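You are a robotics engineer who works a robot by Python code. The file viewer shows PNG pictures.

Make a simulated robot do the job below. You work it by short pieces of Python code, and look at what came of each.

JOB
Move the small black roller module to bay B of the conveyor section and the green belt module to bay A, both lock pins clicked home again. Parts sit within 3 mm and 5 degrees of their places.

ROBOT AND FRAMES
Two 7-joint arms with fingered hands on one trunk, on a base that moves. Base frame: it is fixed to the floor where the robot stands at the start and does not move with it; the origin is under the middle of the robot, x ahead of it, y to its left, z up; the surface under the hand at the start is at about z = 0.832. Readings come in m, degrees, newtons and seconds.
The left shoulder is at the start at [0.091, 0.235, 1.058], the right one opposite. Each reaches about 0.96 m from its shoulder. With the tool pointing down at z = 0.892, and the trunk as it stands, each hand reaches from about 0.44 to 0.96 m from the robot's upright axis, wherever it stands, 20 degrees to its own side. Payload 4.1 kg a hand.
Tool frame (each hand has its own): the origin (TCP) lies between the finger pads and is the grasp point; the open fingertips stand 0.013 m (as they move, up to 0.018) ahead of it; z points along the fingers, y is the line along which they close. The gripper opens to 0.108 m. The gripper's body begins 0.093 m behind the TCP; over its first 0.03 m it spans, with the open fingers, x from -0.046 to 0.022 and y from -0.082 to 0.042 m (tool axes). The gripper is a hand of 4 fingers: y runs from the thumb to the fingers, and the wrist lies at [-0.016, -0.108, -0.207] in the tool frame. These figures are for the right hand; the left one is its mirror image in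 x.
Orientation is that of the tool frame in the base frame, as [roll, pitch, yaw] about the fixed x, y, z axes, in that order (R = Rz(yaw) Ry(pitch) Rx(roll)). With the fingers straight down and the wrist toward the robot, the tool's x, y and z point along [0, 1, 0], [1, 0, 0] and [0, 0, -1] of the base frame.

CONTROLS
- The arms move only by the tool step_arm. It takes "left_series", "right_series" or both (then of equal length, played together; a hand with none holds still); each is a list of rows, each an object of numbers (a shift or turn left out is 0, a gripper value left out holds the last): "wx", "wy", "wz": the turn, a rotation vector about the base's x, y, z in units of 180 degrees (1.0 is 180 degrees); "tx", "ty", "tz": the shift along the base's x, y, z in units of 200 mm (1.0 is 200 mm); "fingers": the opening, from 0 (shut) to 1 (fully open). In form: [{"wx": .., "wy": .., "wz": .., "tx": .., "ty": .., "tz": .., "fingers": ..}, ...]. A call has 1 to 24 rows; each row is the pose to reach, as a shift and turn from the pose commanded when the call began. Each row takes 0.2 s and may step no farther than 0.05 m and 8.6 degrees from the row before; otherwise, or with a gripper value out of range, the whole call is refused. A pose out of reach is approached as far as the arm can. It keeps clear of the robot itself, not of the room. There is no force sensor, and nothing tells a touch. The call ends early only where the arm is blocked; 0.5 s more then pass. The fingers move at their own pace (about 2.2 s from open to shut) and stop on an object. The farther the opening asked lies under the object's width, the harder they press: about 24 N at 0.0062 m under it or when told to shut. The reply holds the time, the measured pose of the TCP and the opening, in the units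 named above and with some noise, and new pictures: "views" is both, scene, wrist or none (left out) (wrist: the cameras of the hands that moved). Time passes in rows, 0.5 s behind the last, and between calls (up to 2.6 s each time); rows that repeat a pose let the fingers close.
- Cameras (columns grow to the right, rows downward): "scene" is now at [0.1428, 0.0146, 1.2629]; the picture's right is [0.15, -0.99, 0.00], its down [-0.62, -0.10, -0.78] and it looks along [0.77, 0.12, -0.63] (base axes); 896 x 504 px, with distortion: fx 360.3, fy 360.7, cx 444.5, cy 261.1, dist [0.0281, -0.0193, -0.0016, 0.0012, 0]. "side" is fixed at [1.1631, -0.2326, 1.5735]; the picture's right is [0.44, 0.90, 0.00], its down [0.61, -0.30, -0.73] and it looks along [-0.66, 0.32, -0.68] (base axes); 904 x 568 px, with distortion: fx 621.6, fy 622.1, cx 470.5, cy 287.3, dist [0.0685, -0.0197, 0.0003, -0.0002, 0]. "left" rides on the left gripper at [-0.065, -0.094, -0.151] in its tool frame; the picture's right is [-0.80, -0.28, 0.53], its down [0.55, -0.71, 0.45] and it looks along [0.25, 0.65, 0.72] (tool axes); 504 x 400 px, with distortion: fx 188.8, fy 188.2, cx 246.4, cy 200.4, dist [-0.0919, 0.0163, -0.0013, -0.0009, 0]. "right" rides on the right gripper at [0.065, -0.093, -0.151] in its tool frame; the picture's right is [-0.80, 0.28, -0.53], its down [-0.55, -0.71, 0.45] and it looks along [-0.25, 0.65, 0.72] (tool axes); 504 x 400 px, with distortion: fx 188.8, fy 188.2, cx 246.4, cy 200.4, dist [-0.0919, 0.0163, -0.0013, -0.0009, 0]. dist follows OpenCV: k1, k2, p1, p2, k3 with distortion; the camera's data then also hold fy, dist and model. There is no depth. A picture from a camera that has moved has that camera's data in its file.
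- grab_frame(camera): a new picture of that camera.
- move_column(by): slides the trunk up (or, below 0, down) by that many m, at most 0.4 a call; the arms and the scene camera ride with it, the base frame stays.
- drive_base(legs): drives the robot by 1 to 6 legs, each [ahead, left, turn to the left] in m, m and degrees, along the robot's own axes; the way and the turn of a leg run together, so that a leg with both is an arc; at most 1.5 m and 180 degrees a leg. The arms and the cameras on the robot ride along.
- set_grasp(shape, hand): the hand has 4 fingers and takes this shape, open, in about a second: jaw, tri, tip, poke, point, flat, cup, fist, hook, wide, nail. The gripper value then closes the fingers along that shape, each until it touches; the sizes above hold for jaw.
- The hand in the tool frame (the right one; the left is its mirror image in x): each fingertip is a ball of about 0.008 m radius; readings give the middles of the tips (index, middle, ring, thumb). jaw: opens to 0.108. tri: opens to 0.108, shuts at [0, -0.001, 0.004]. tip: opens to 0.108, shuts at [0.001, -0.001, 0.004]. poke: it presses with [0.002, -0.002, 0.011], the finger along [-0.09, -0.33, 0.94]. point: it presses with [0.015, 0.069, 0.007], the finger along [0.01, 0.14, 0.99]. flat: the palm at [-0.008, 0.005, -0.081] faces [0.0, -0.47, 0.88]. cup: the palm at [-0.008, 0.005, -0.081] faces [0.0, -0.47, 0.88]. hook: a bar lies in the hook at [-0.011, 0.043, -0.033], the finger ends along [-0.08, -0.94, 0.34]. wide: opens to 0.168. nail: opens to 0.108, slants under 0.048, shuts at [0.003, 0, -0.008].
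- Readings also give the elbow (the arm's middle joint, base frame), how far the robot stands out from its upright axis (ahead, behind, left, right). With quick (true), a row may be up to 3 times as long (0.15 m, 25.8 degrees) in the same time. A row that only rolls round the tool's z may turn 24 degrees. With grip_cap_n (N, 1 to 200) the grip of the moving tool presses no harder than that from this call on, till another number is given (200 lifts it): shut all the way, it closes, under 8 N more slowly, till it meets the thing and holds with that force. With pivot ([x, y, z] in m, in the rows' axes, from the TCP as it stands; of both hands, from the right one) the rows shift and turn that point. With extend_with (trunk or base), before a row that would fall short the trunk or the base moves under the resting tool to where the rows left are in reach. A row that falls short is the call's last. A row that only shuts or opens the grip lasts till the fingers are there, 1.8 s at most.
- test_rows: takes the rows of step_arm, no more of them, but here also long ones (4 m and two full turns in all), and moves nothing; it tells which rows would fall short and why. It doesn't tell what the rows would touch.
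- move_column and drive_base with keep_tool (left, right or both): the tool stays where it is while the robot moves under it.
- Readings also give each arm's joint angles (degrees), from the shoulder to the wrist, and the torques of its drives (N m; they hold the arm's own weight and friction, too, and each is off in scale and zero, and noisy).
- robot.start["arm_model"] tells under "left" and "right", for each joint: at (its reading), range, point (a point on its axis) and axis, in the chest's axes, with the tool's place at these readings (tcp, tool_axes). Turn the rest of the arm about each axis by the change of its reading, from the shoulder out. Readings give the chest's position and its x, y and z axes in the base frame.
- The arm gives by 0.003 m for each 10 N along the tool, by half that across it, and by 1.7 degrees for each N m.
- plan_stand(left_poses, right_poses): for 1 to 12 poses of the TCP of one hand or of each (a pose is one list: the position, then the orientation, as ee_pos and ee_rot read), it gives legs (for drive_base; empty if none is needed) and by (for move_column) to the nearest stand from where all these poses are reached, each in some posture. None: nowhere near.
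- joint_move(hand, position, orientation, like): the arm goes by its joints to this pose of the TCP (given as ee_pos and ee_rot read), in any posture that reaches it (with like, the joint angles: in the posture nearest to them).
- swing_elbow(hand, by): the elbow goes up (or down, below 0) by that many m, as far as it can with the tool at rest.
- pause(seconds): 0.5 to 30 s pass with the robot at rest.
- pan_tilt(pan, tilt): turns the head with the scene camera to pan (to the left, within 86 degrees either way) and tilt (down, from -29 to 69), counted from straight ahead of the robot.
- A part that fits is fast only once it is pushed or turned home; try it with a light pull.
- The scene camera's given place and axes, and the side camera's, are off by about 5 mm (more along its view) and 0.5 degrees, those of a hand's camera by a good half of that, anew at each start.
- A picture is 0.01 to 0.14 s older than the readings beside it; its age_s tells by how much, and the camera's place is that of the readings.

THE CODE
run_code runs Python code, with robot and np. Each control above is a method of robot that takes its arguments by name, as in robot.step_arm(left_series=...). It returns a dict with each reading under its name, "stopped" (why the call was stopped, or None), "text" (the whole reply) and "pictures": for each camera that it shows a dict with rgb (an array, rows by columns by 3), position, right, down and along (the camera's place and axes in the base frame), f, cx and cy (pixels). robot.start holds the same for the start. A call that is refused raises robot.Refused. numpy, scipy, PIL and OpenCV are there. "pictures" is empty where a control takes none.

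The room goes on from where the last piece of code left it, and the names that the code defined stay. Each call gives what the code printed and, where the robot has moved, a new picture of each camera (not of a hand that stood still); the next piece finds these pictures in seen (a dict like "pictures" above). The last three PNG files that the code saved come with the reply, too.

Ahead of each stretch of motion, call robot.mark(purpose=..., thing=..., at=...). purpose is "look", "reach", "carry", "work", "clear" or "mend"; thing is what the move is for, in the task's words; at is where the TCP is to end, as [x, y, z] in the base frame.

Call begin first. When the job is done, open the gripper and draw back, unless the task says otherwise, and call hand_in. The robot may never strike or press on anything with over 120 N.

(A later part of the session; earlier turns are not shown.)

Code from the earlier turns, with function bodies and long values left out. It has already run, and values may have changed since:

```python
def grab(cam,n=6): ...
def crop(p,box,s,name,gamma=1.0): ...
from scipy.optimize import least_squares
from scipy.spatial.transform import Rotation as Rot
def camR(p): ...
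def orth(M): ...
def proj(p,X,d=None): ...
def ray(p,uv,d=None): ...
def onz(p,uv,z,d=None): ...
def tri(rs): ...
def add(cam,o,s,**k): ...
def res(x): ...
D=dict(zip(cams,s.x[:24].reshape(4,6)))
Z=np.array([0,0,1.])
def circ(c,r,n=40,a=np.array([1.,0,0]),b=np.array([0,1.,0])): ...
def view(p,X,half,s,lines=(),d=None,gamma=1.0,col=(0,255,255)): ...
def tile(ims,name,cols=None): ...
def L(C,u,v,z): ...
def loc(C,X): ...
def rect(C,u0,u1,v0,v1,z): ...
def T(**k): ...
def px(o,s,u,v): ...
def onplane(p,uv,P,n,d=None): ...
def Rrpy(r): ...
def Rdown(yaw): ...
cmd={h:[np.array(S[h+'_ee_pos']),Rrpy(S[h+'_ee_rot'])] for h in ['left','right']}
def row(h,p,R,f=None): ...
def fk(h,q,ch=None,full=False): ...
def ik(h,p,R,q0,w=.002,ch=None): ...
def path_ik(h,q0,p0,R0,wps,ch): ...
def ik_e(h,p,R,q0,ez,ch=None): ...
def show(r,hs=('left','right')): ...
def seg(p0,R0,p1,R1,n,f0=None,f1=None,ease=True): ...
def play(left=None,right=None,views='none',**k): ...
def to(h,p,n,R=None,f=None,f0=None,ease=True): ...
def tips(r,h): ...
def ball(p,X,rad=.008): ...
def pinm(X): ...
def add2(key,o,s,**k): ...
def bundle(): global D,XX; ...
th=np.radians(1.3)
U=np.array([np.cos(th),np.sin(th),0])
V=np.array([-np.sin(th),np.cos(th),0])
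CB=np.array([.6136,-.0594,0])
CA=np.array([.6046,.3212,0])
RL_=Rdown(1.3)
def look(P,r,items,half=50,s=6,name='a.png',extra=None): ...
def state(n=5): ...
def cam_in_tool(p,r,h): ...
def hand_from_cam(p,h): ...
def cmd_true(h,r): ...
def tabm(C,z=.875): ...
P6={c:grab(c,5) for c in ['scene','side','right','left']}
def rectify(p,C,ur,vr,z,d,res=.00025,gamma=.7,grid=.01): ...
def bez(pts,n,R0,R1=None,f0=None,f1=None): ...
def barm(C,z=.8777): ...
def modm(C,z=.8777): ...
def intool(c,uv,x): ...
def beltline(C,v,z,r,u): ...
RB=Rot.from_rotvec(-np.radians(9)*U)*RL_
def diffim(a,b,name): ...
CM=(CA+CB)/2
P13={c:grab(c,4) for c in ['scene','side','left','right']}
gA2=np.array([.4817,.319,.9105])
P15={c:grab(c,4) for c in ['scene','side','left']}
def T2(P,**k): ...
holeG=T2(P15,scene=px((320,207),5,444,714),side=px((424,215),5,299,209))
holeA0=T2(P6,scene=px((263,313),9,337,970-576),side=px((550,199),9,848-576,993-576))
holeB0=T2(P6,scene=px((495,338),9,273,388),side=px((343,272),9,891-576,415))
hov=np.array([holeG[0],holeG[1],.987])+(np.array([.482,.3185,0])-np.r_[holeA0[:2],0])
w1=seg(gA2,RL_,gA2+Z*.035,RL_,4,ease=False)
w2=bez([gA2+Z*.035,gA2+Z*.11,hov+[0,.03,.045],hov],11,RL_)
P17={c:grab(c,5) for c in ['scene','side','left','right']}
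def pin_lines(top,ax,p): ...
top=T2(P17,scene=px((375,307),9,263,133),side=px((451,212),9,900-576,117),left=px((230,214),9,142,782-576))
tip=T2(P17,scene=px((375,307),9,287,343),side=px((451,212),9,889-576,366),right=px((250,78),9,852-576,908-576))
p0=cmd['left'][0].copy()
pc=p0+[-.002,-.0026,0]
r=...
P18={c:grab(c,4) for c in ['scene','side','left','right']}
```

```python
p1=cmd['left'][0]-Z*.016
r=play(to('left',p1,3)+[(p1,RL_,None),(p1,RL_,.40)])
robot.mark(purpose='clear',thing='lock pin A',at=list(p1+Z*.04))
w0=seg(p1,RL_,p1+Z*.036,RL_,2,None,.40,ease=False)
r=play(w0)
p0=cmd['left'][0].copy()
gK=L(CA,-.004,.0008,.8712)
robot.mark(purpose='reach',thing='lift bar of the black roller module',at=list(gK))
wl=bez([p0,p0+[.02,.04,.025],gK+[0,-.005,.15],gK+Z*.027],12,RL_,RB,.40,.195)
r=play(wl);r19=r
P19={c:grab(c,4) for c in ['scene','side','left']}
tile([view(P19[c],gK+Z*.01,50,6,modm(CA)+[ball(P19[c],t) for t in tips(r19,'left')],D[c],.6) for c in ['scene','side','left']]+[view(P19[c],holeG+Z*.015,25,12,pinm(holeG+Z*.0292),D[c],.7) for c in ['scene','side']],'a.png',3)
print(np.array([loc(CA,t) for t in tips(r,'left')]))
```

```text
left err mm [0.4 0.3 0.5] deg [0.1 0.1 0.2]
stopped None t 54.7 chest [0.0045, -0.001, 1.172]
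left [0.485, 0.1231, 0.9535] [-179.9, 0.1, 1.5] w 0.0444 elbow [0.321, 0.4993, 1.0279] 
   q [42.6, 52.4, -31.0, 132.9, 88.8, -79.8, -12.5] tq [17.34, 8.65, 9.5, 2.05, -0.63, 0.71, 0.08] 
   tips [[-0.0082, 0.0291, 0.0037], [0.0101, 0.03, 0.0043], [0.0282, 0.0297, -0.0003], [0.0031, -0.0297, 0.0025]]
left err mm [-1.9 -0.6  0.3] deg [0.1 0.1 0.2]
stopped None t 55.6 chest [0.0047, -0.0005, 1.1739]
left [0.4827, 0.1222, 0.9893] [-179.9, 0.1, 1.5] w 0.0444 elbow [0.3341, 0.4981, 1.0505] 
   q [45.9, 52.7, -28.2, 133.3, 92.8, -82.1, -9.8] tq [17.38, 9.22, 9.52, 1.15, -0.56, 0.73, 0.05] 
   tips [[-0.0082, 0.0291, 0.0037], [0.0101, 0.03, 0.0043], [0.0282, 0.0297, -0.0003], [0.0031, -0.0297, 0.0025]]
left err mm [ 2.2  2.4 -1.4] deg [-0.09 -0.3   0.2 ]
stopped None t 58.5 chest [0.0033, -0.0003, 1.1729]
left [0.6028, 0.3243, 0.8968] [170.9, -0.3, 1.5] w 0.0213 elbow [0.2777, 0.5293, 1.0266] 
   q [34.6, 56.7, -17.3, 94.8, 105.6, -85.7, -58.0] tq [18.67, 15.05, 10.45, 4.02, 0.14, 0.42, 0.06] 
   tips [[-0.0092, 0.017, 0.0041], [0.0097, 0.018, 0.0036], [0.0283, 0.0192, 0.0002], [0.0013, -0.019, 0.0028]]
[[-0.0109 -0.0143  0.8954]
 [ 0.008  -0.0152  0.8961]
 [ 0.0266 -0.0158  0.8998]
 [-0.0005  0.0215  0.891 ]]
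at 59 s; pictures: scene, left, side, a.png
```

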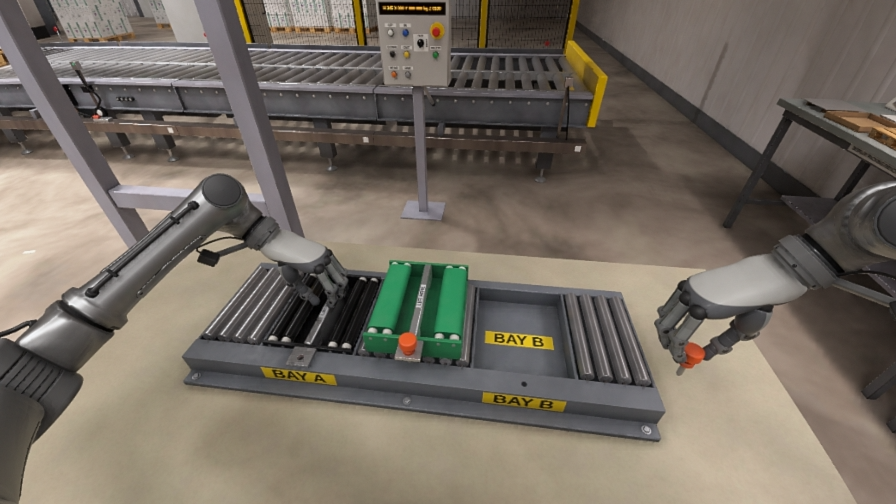

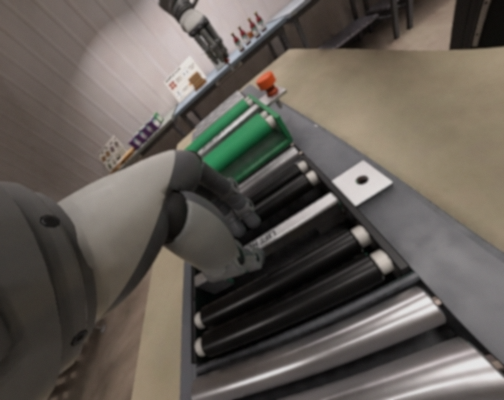

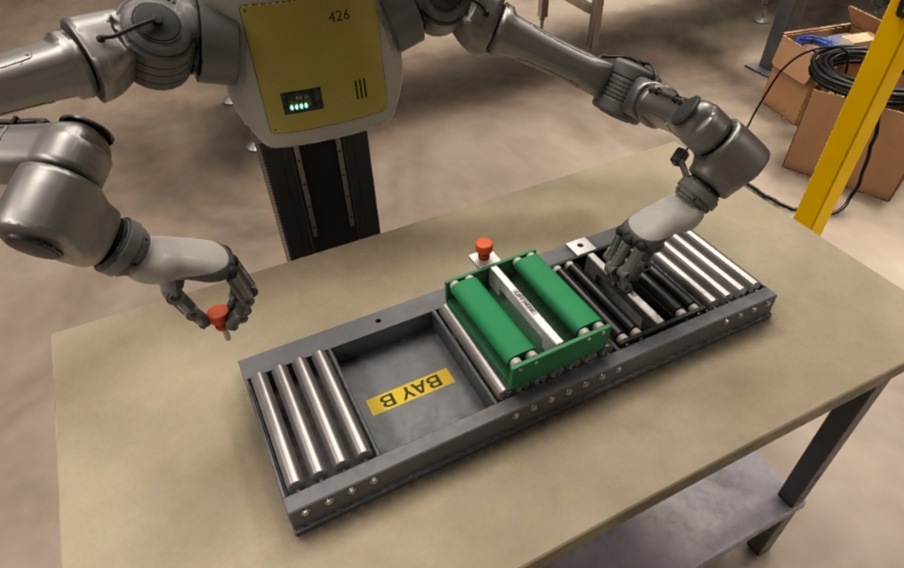

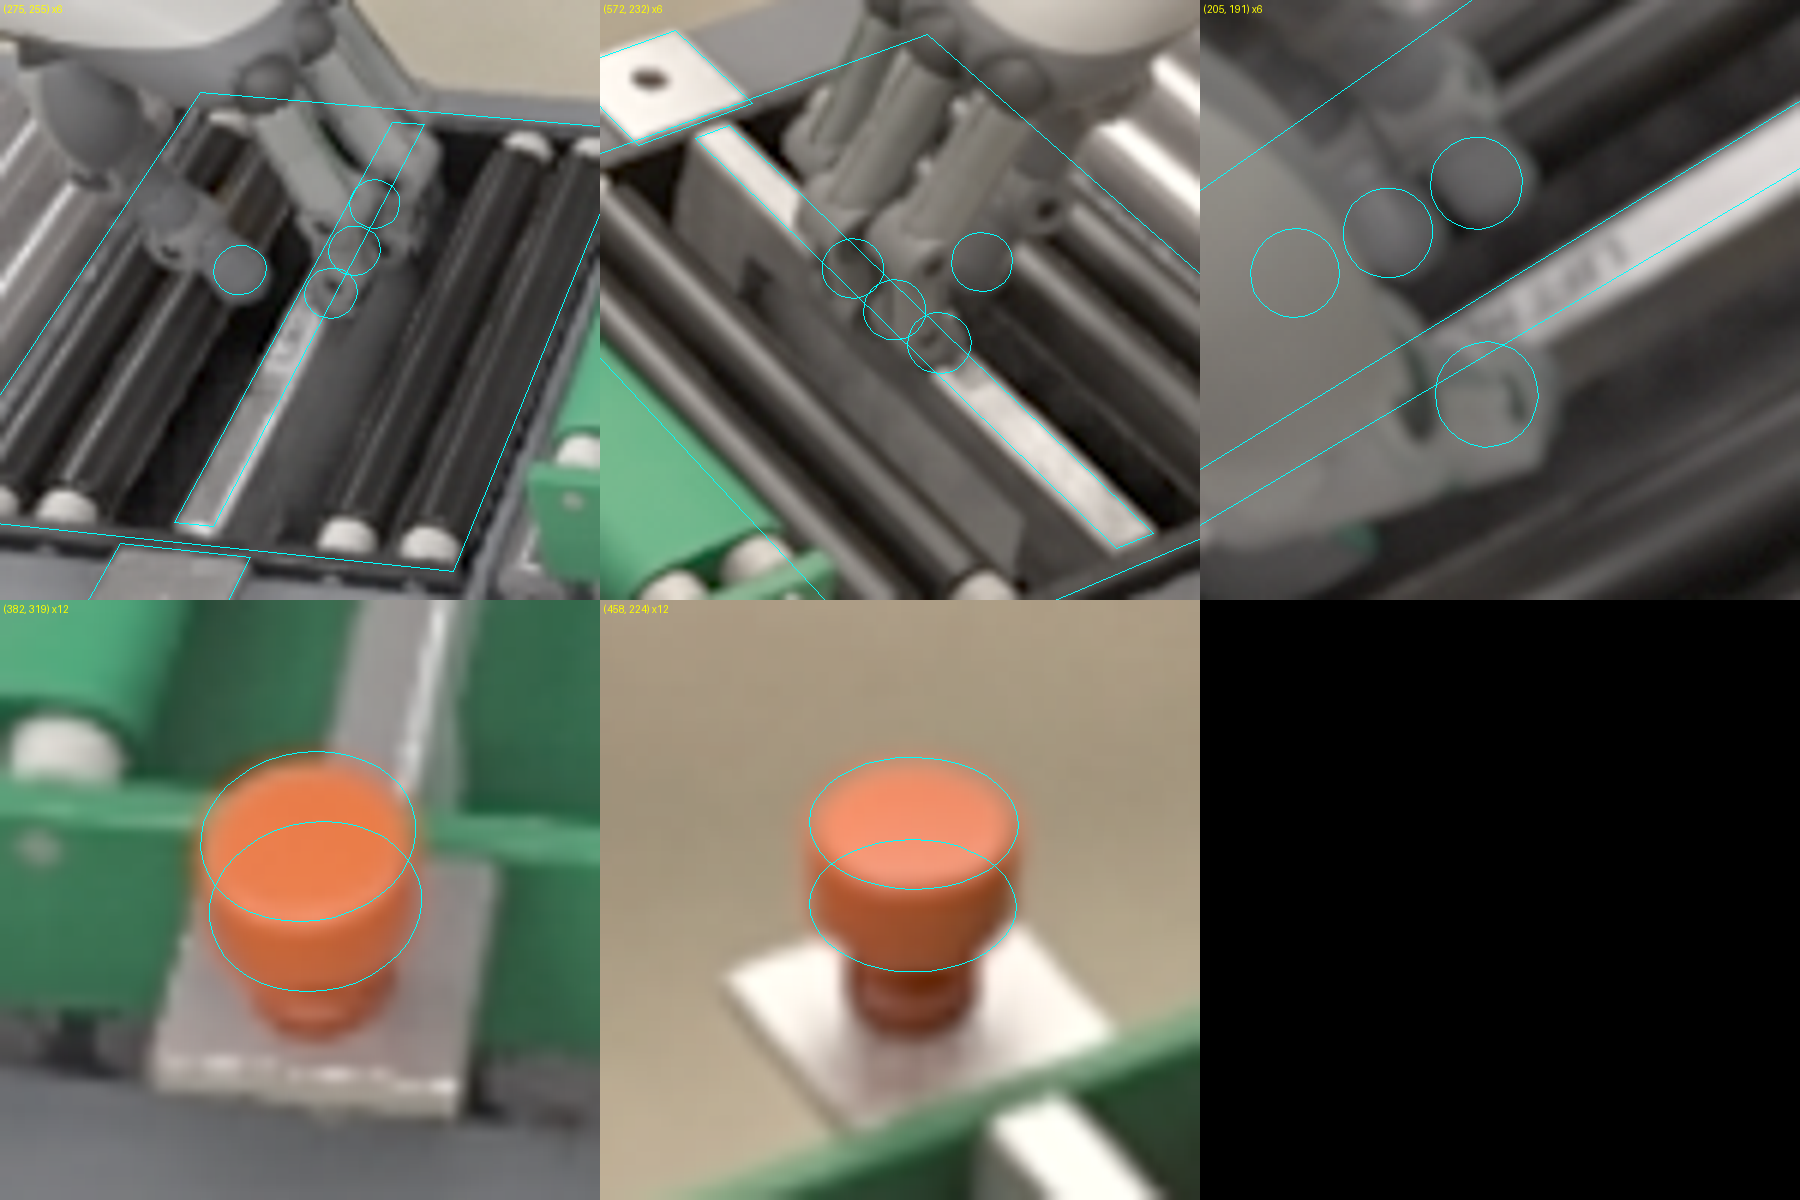

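```python
pc,_=hand_from_cam(P19['left'],'left');ct=cmd_true('left',r19)
print('cam',loc(CA,pc),'cmd true',loc(CA,ct),'cmd',loc(CA,cmd['left'][0]))
gK=L(CA,-.0045,.0000,.8712)
wl=[(gK+Z*.018,RB,.195),(gK+Z*.011,RB,.195),(gK+Z*.006,RB,.15),(gK+Z*.002,RB,.15),(gK,RB,.15),(gK,RB,.15),(gK,RB,0.)]
r=play(wl);r20=r
print(np.array([loc(CA,t) for t in tips(r,'left')]))
P20={c:grab(c,4) for c in ['scene','side','left']}
tile([view(P20[c],gK,75,4,modm(CA)+[ball(P20[c],t) for t in tips(r20,'left')],D[c],.6) for c in ['scene','side','left']],'a.png',3)
```

```text
cam [-0.0039  0.0041  0.8966] cmd true [-0.0041  0.0003  0.898 ] cmd [-0.004   0.0008  0.8982]
left err mm [0.4 1.8 0.3] deg [-0.1 -0.1 -0. ]
stopped None t 60.5 chest [0.0032, -0.0004, 1.1729]
left [0.6005, 0.3229, 0.8715] [170.9, -0.1, 1.3] w 0.0124 elbow [0.2738, 0.53, 1.0159] 
   q [32.9, 55.5, -18.1, 94.4, 104.0, -84.4, -59.8] tq [17.99, 14.56, 9.67, 3.36, -0.08, 0.26, 0.1] 
   tips [[-0.0079, 0.0147, 0.0043], [0.0095, 0.014, 0.0046], [0.0279, 0.0149, -0.0005], [-0.0002, -0.0128, 0.0034]]
[[-0.012  -0.0134  0.8696]
 [ 0.0054 -0.0128  0.8692]
 [ 0.0238 -0.0128  0.8744]
 [-0.0043  0.0139  0.8661]]
at 60 s; pictures: scene, left, side, a.png
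```

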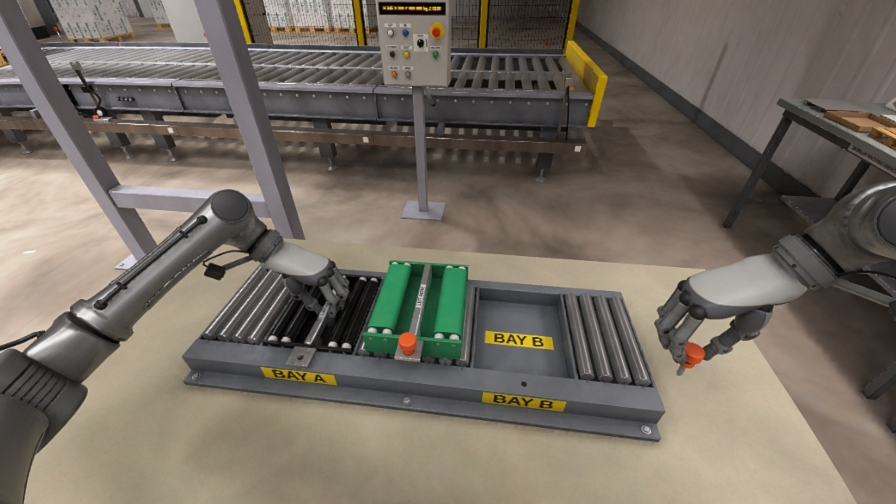

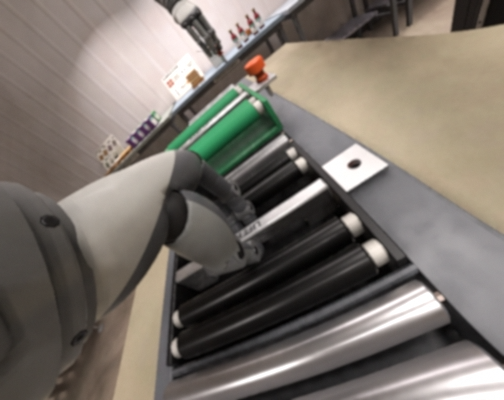

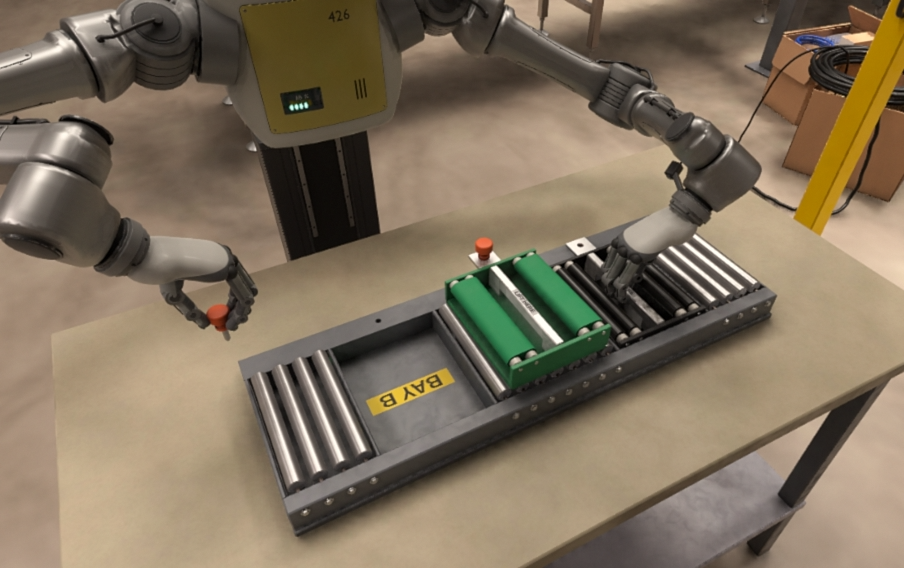

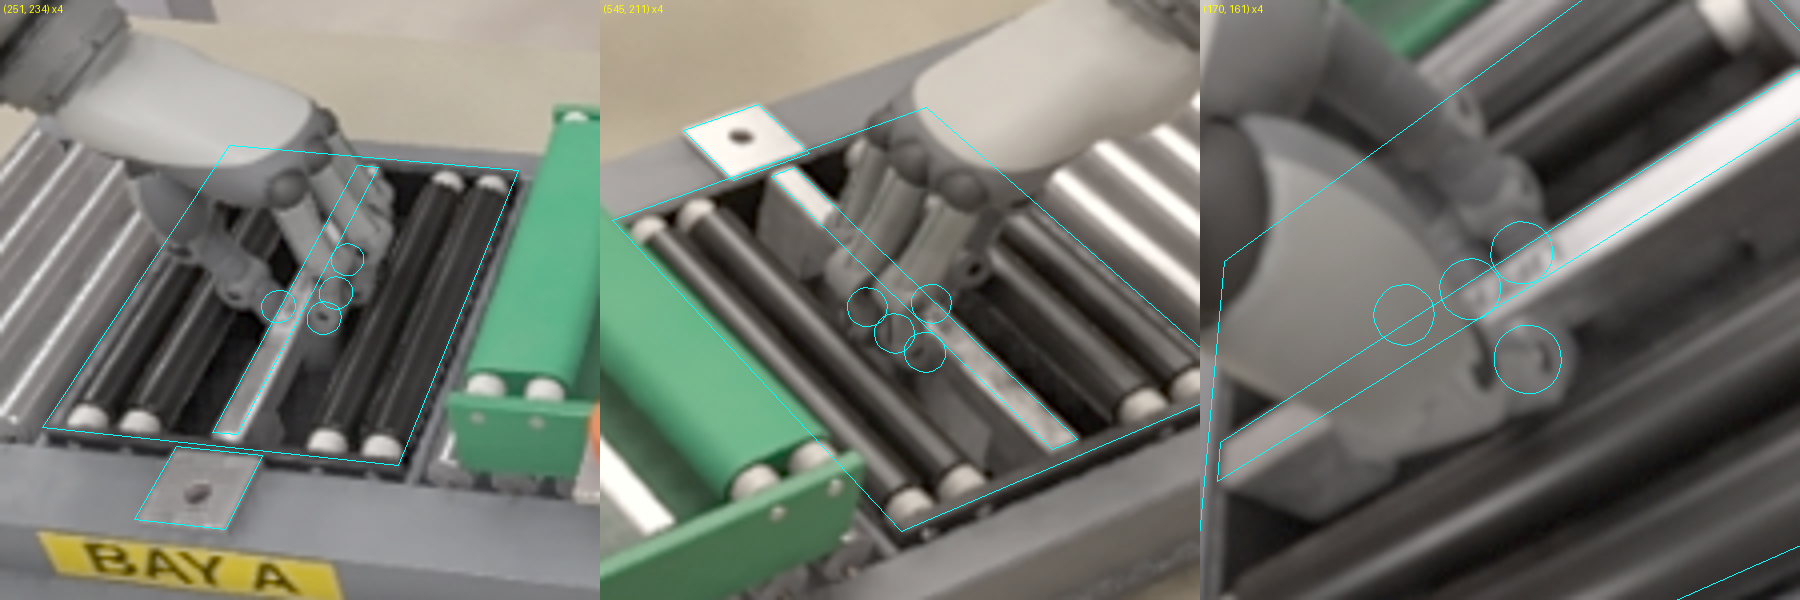

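```python
robot.mark(purpose='carry',thing='black roller module to bay B',at=list(gK+(CB-CA)))
gK2=gK+V*.0008
r=play(seg(gK,RB,gK2+Z*.05,RB,7));r21=r
P21={c:grab(c,4) for c in ['scene','side','left']}
dz=r21['left_ee_pos'][2]-r20['left_ee_pos'][2];print(dz)
tile([view(P21[c],gK+Z*.04,(90,90),5,modm(CA,.8777+dz),D[c],.6) for c in ['scene','side']],'a.png',2)
diffim(P20['left'],P21['left'],'b.png')
```

```text
left err mm [-0.1 -0.6  1.7] deg [-0.1 -0.   0.1]
stopped None t 63.1 chest [0.0054, 0.0014, 1.1731]
left [0.6, 0.3213, 0.9229] [170.9, 0.0, 1.4] w 0.0087 elbow [0.2803, 0.5352, 1.0365] 
   q [35.7, 57.9, -16.1, 96.8, 106.9, -86.8, -55.1] tq [24.44, 16.92, 14.4, 5.16, 0.95, 1.24, 0.2] 
   tips [[-0.0077, 0.0125, 0.0045], [0.0086, 0.0125, 0.0043], [0.0276, 0.0129, -0.0003], [-0.0003, -0.0128, 0.0039]]
0.0514
at 63 s; pictures: scene, left, side, a.png, b.png
```

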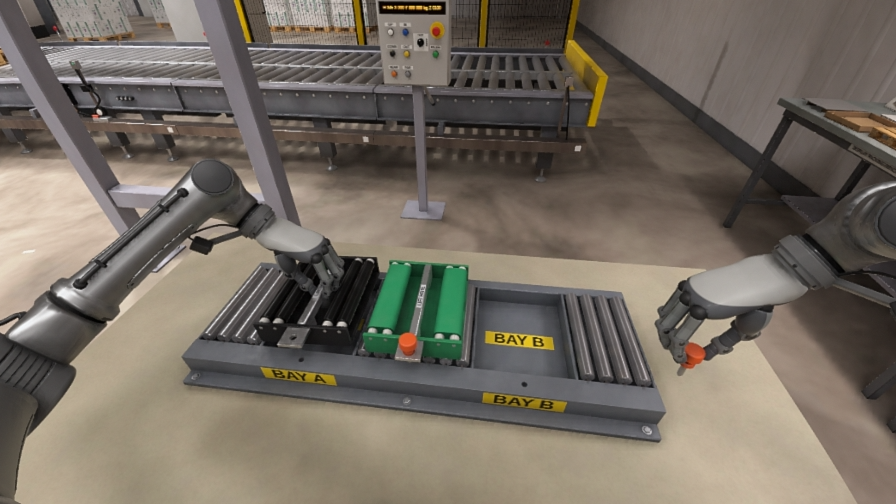

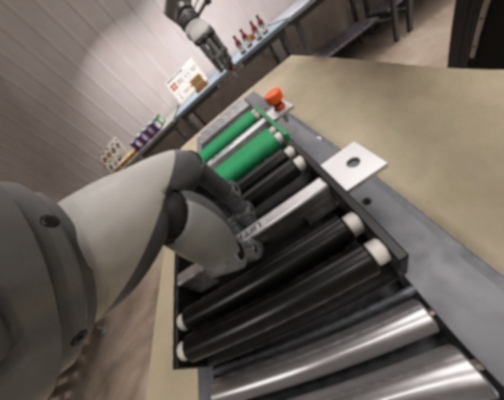

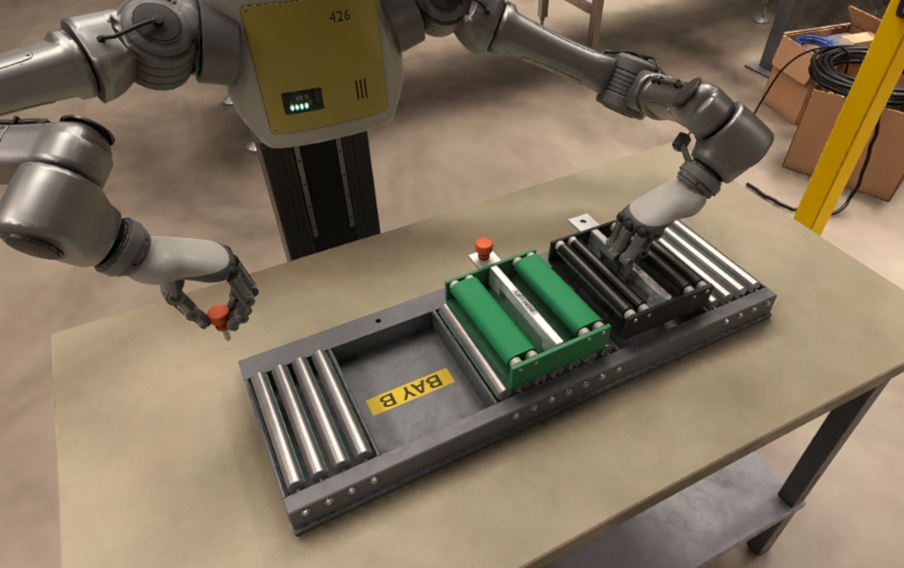

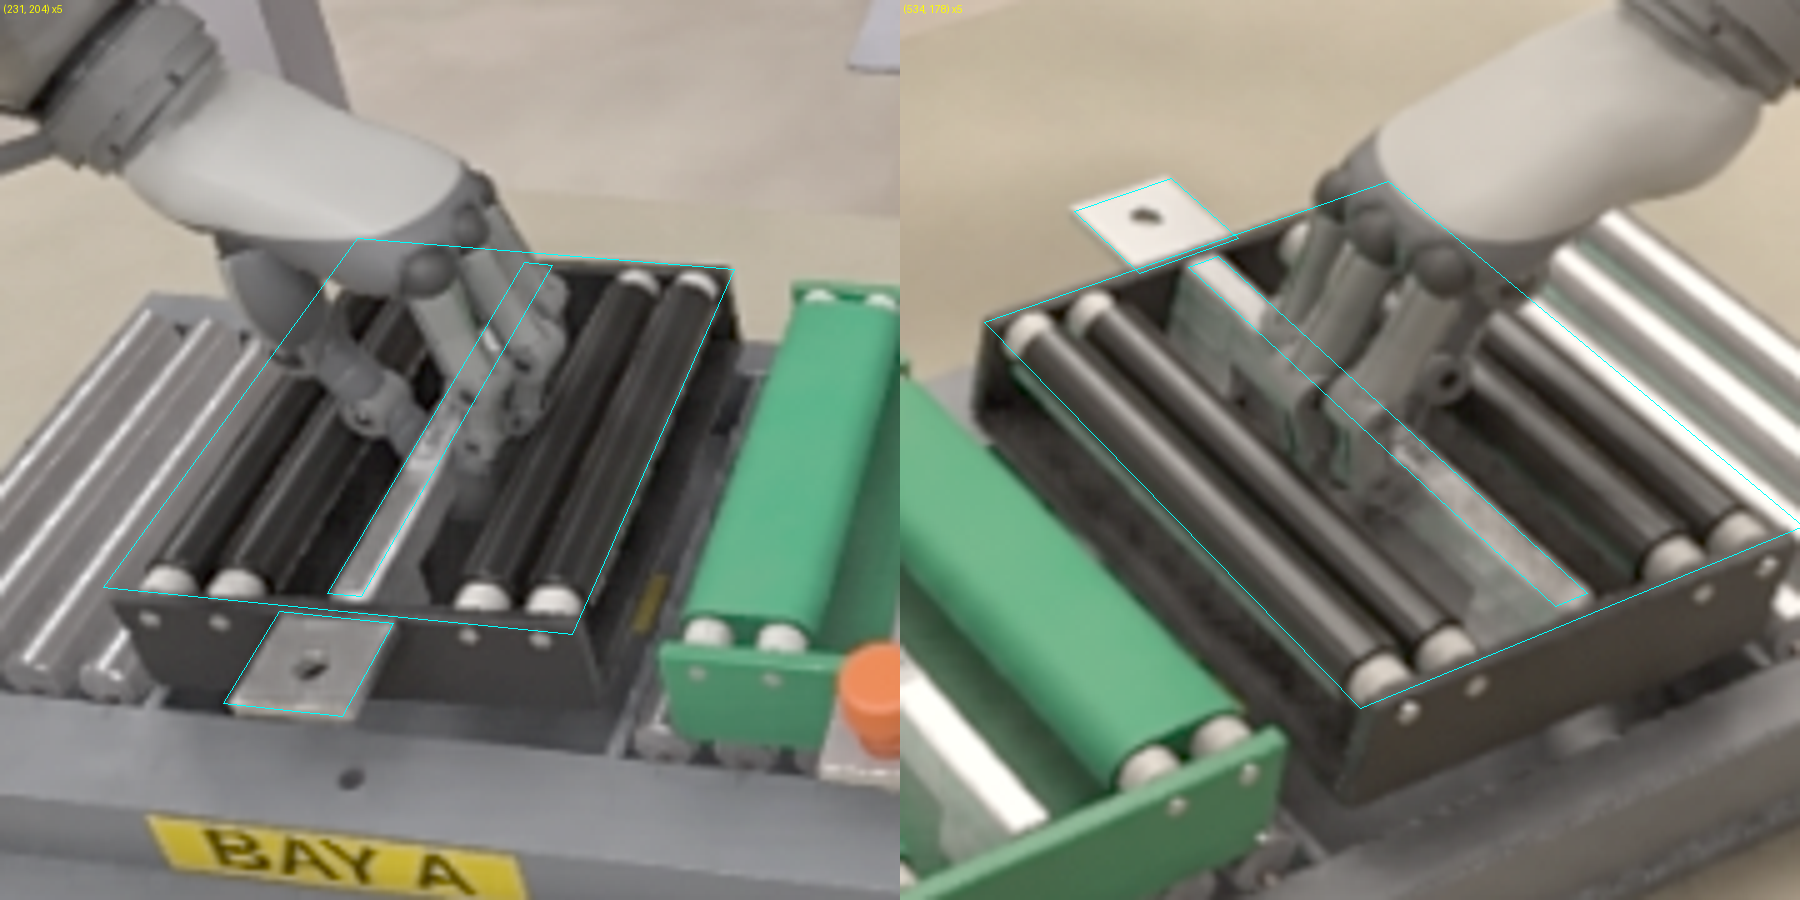

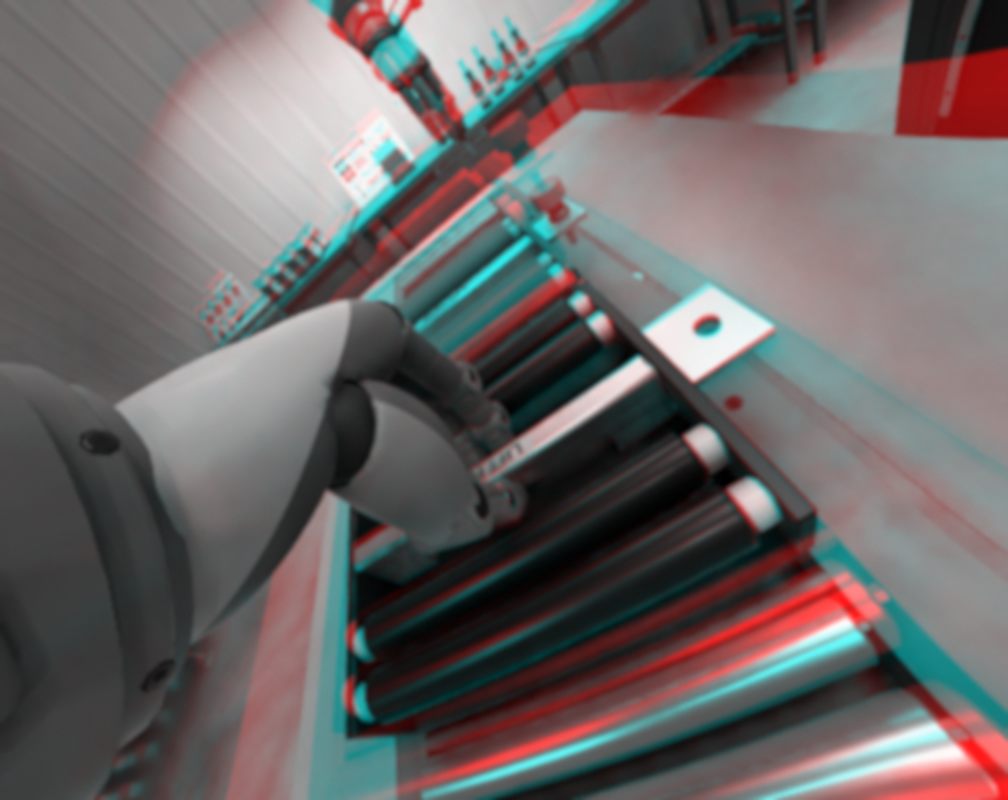

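```python
def poly(pts,rad,n,R0,R1=None,f0=None,f1=None):
    pts=[np.array(p,float) for p in pts];c=[pts[0]]
    for i in range(1,len(pts)-1):
        a,b,d=pts[i-1],pts[i],pts[i+1]
        r1=min(rad,np.linalg.norm(b-a)*(1 if i==1 else .5));r2=min(rad,np.linalg.norm(d-b)*(1 if i==len(pts)-2 else .5))
        s=b+(a-b)/np.linalg.norm(a-b)*r1;e=b+(d-b)/np.linalg.norm(d-b)*r2
        c+=[(1-t)**2*s+2*t*(1-t)*b+t*t*e for t in np.linspace(0,1,20)]
    c.append(pts[-1]);c=np.array(c);l=np.r_[0,np.cumsum(np.linalg.norm(np.diff(c,axis=0),axis=1))]
    R1=R0 if R1 is None else R1;w=(R1*R0.inv()).as_rotvec();out=[]
    for k in range(1,n+1):
        s=k/n;s=.35*s+.65*s*s*(3-2*s)
        out.append((np.array([np.interp(s*l[-1],l,c[:,j]) for j in range(3)]),Rot.from_rotvec(w*s)*R0,None if f1 is None else f0+(f1-f0)*k/n))
    return out
def Rroll(a): return Rot.from_rotvec(-np.radians(a)*U)*RL_
p0=cmd['left'][0].copy();gKB=gK2+(CB-CA)
wl=poly([p0,gK2+Z*.145,gKB+Z*.145,gKB+Z*.058],.045,24,RB,Rroll(7))
r=play(wl);r22=r
P22={c:grab(c,5) for c in ['scene','side','left','right']}
dz=r22['left_ee_pos'][2]-r20['left_ee_pos'][2];print(dz)
tile([view(P22[c],gKB+Z*.03,(90,90),6,modm(CB,.8777+dz)+[rect(CB,-.0985,.0985,-.082,.082,.833+dz)],D[c],.6) for c in ['scene','side']],'a.png',2)
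```

```text
left err mm [-0.4 -1.8 -0.2] deg [-0.1 -0.1 -0.1]
stopped None t 69.2 chest [0.0052, -0.0018, 1.1743]
left [0.6087, -0.0605, 0.929] [172.9, -0.1, 1.2] w 0.0088 elbow [0.4183, 0.3355, 1.013] 
   q [56.8, 27.1, -43.1, 101.5, 78.6, -72.1, -18.9] tq [28.11, 4.82, 14.69, 6.34, -0.51, 2.05, 0.16] 
   tips [[-0.0077, 0.0125, 0.0045], [0.0098, 0.0121, 0.0042], [0.0288, 0.0123, 0.0002], [-0.0003, -0.0128, 0.0039]]
0.057499999999999996
at 69 s; pictures: scene, left, side
```

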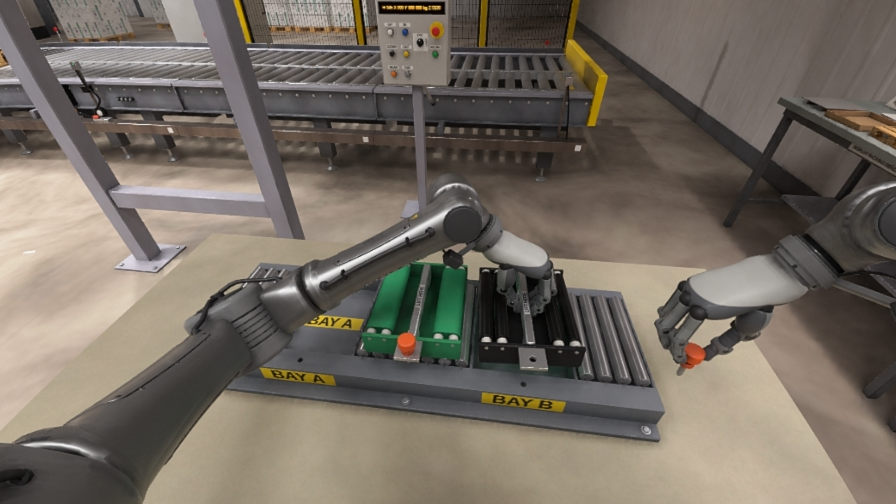

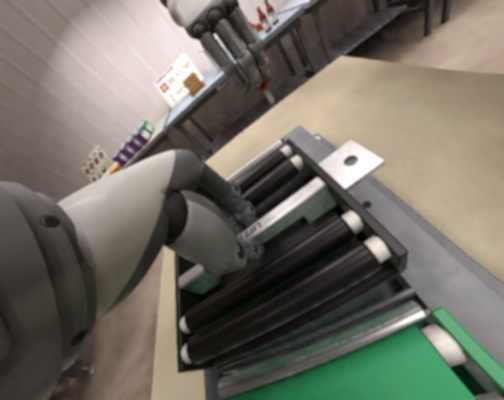

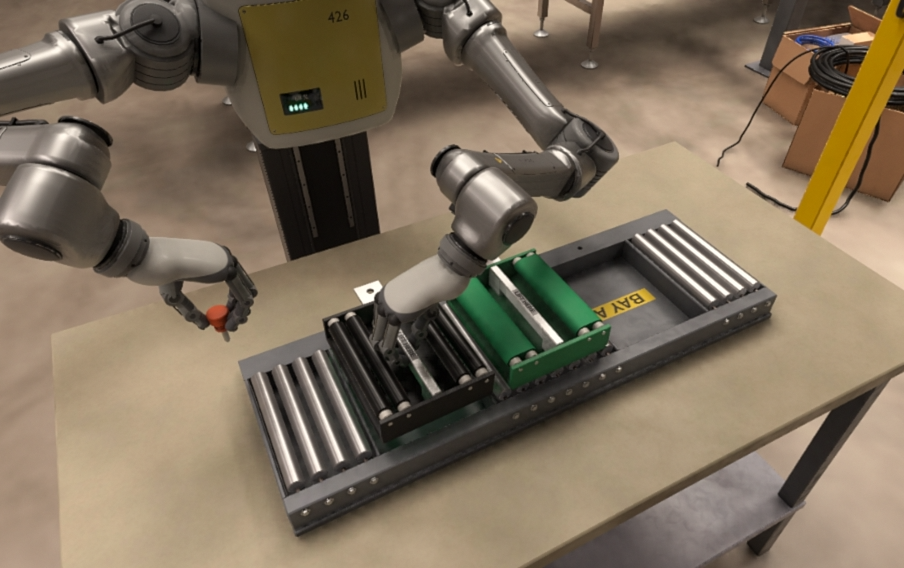

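```python
tile([view(P22['scene'],(532,325),(70,70),8,[],gamma=.6)],'a.png')
tile([view(P22['side'],(410,365),(95,95),6,[],gamma=.6)],'b.png')
tile([view(P22['left'],(295,255),(125,125),4,[],gamma=.6)],'c.png')
```

```text
at 69 s; pictures: a.png, b.png, c.png
```

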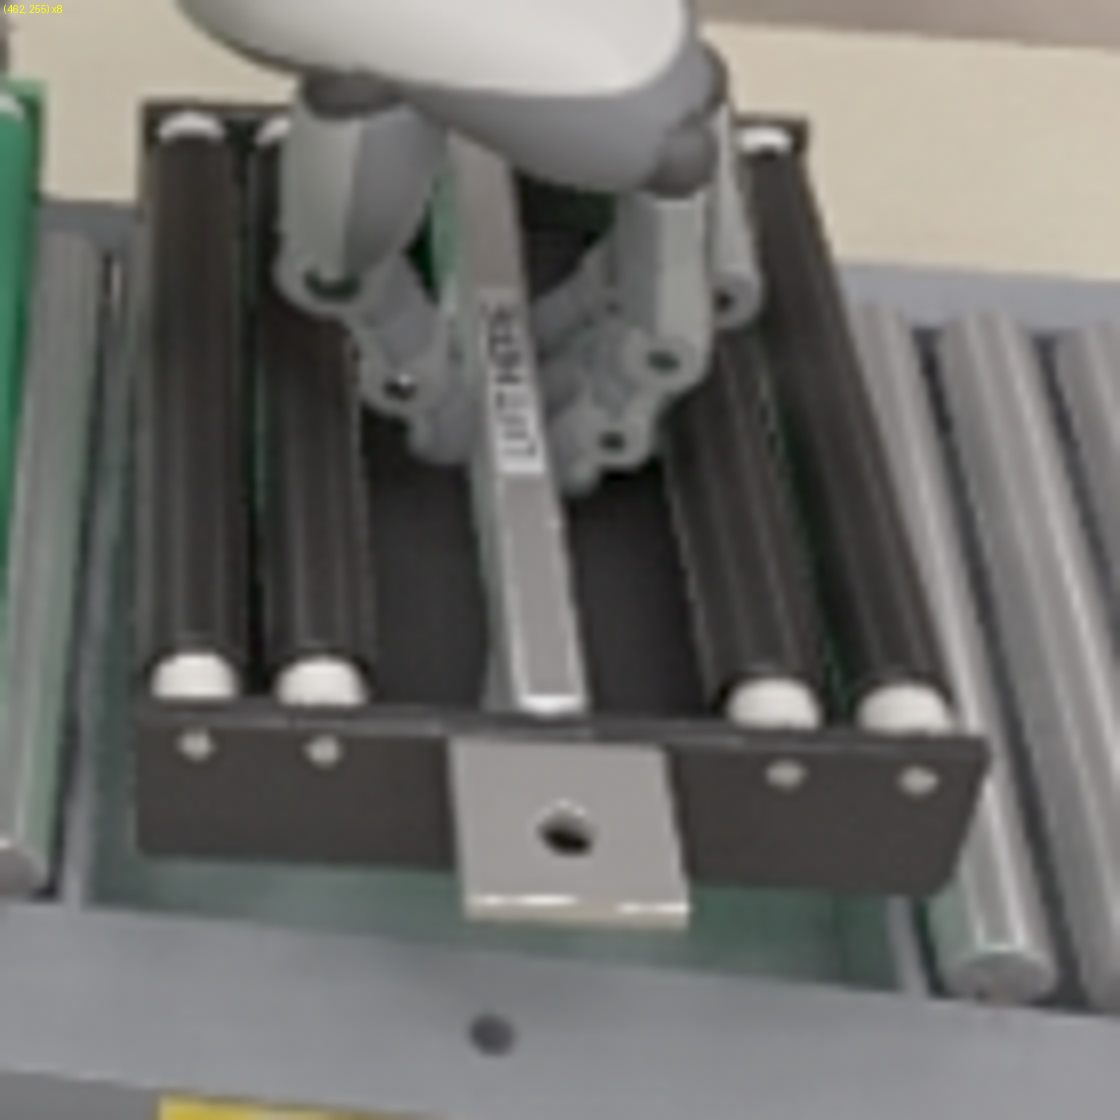

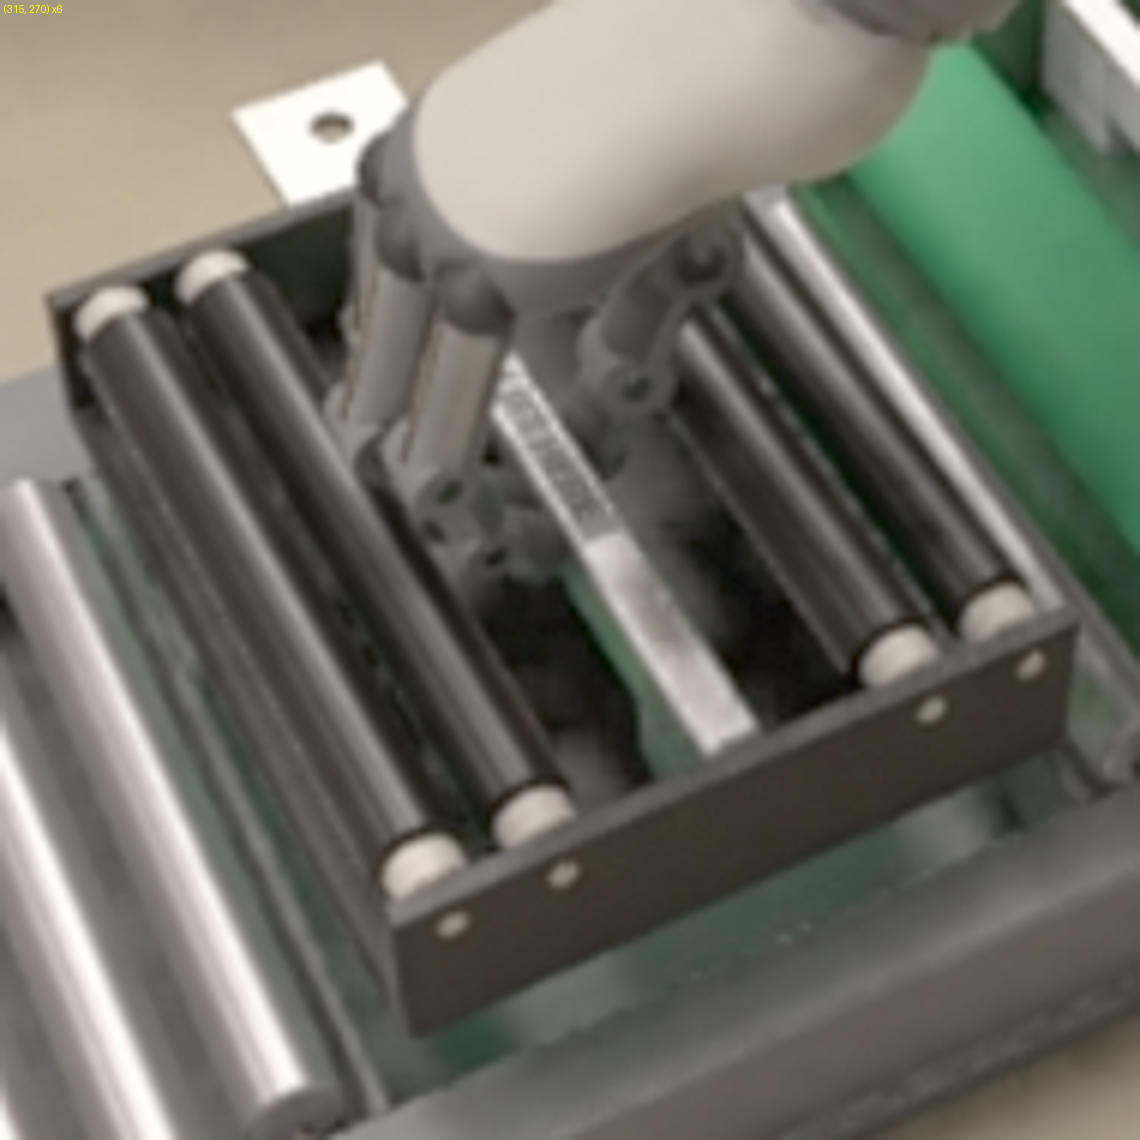

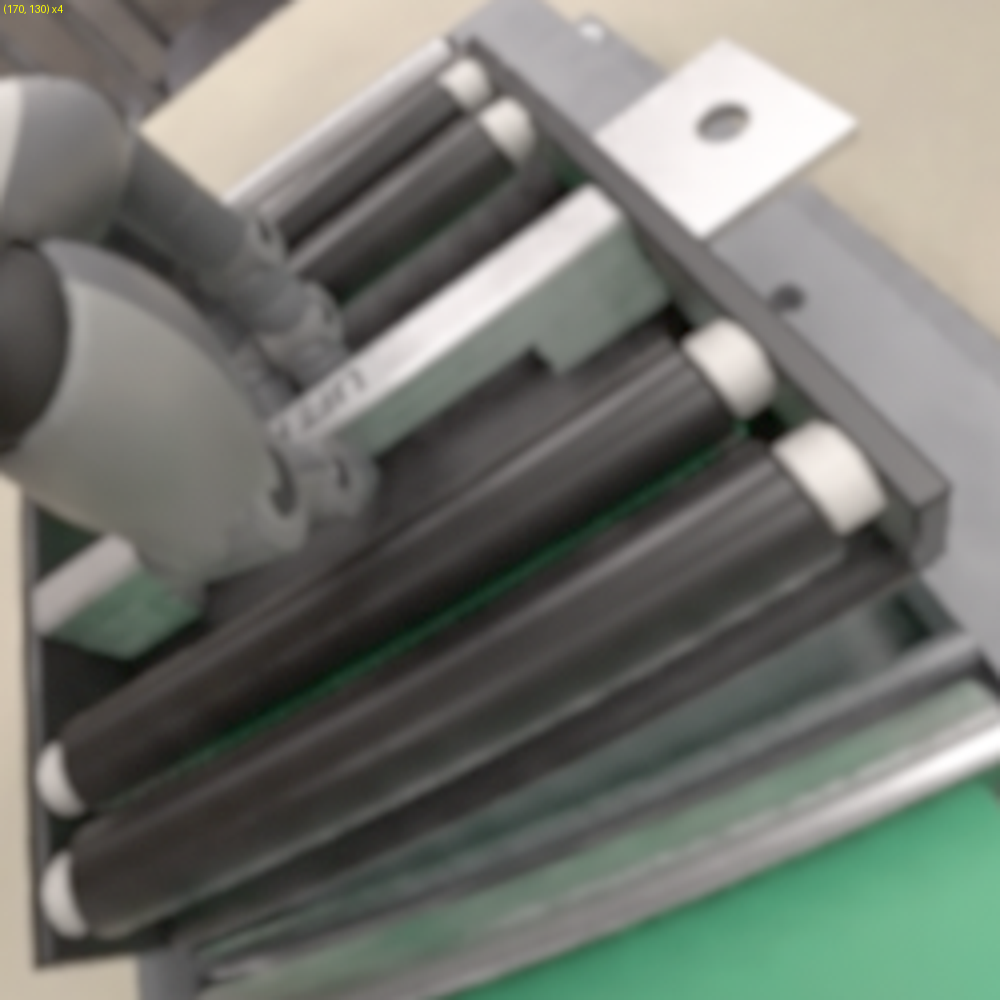

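```python
RC=Rot.from_rotvec(th*Z)
MP=np.array([.099,.0435,.0685,-.0067,-.1215,-.0027,-.1375,.02])
def mpts(m):
    su,v1,v2,sz,hu,hz,tu,tv=m
    return dict(n1=(-su,v2,sz),n2=(-su,v1,sz),n3=(-su,-v1,sz),n4=(-su,-v2,sz),f1=(su,v2,sz),f2=(su,v1,sz),f3=(su,-v1,sz),f4=(su,-v2,sz),
                hole=(hu,0,hz),tl=(tu,tv,hz),tr=(tu,-tv,hz),bn=(-.0915,0,0),bf=(.0915,0,0))
def mobs(P,cam,o,s,**k): return [(P[cam],cam,n,px(o,s,*uv)) for n,uv in k.items()]
def mworld(C,x,p): return C+RC.apply(x[:3]+Rot.from_rotvec(x[3:6]).apply(p))+Z*.8777
def mres(C,x,ob,m):
    M=mpts(m);return np.concatenate([(proj(p,mworld(C,x,np.array(M[n])),D[c])[0]-uv)*(.5 if c in('left','right') else 1) for p,c,n,uv in ob])
ob15=mobs(P15,'scene',(320,207),5,n1=(252,653),n2=(326,660),n3=(592,683),n4=(669,690),hole=(444,714),bn=(459,637),bf=(543,287))+mobs(P15,'side',(424,215),5,f4=(484,773),f3=(563,739),f2=(826,621),f1=(899,589),hole=(299,209),tr=(221,202),tl=(329,161),bn=(348,258),bf=(676,642))
ob22=mobs(P22,'scene',(462,255),8,n1=(196,743),n2=(324,750),n3=(786,773),n4=(917,779),hole=(566,832),tl=(466,903),tr=(689,912),bn=(553,705))+mobs(P22,'side',(315,270),6,f4=(453,924),f3=(563,874),f2=(931,710),f1=(1031,664),hole=(331,126),tr=(233,112),tl=(381,61))+mobs(P22,'left',(170,130),4,hole=(723,123),tr=(722,38),tl=(860,124))
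s=least_squares(lambda x:np.r_[mres(CM,x[:6],ob15,x[12:])/.3,mres(CB,x[6:12],ob22,x[12:])/.3,(x[12:]-MP)/.0007],np.r_[0,0,.05,0,0,0,0,0,.057,0,0,0,MP],x_scale=.001)
print(s.x[:3]*1000,np.degrees(s.x[3:6]));print(s.x[6:9]*1000,np.degrees(s.x[9:12]));print(s.x[12:],np.abs(s.fun).max(),s.cost);MP=s.x[12:];x15=s.x[:6];x22=s.x[6:12]
print('rail hole B now',loc(CB,onz(P22['scene'],px((462,255),8,490,1033),.869,D['scene'])),loc(CB,onz(P22['left'],px((170,130),4,788,297),.869,D['left'])))
print('rail hole B earlier',loc(CB,T2(P13,scene=px((430,239),5,470,725),side=px((319,288),5,296,164))))
for nm,a,b in [('near-left',(213,642),(572,118)),('near-right',(727,697),(63,307))]: print(nm,loc(CB,T2(P13,scene=px((430,239),5,*a),side=px((319,288),5,*b))))
tile([rectify(P13[c],CB,(-.14,.12),(-.11,.11),.869,D[c],res=.0003,gamma=.6)[0] for c in ['scene','side']],'a.png')
```

```text
[-0.4818 -0.7408 49.5009] [0.2793 0.0496 1.1757]
[ 0.791  -0.2568 55.9087] [-1.6769  1.6696  2.3819]
[ 0.1003  0.044   0.069  -0.0067 -0.1214 -0.002  -0.1374  0.0201] 2.40393235719201 25.962145065101968
rail hole B now [-0.1209  0.0006  0.869 ] [-0.1212  0.0005  0.869 ]
rail hole B earlier [-0.1215 -0.0001  0.8688]
near-left [-0.1004  0.0848  0.8681]
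near-right [-0.0994 -0.0834  0.868 ]
at 69 s; pictures: a.png
```

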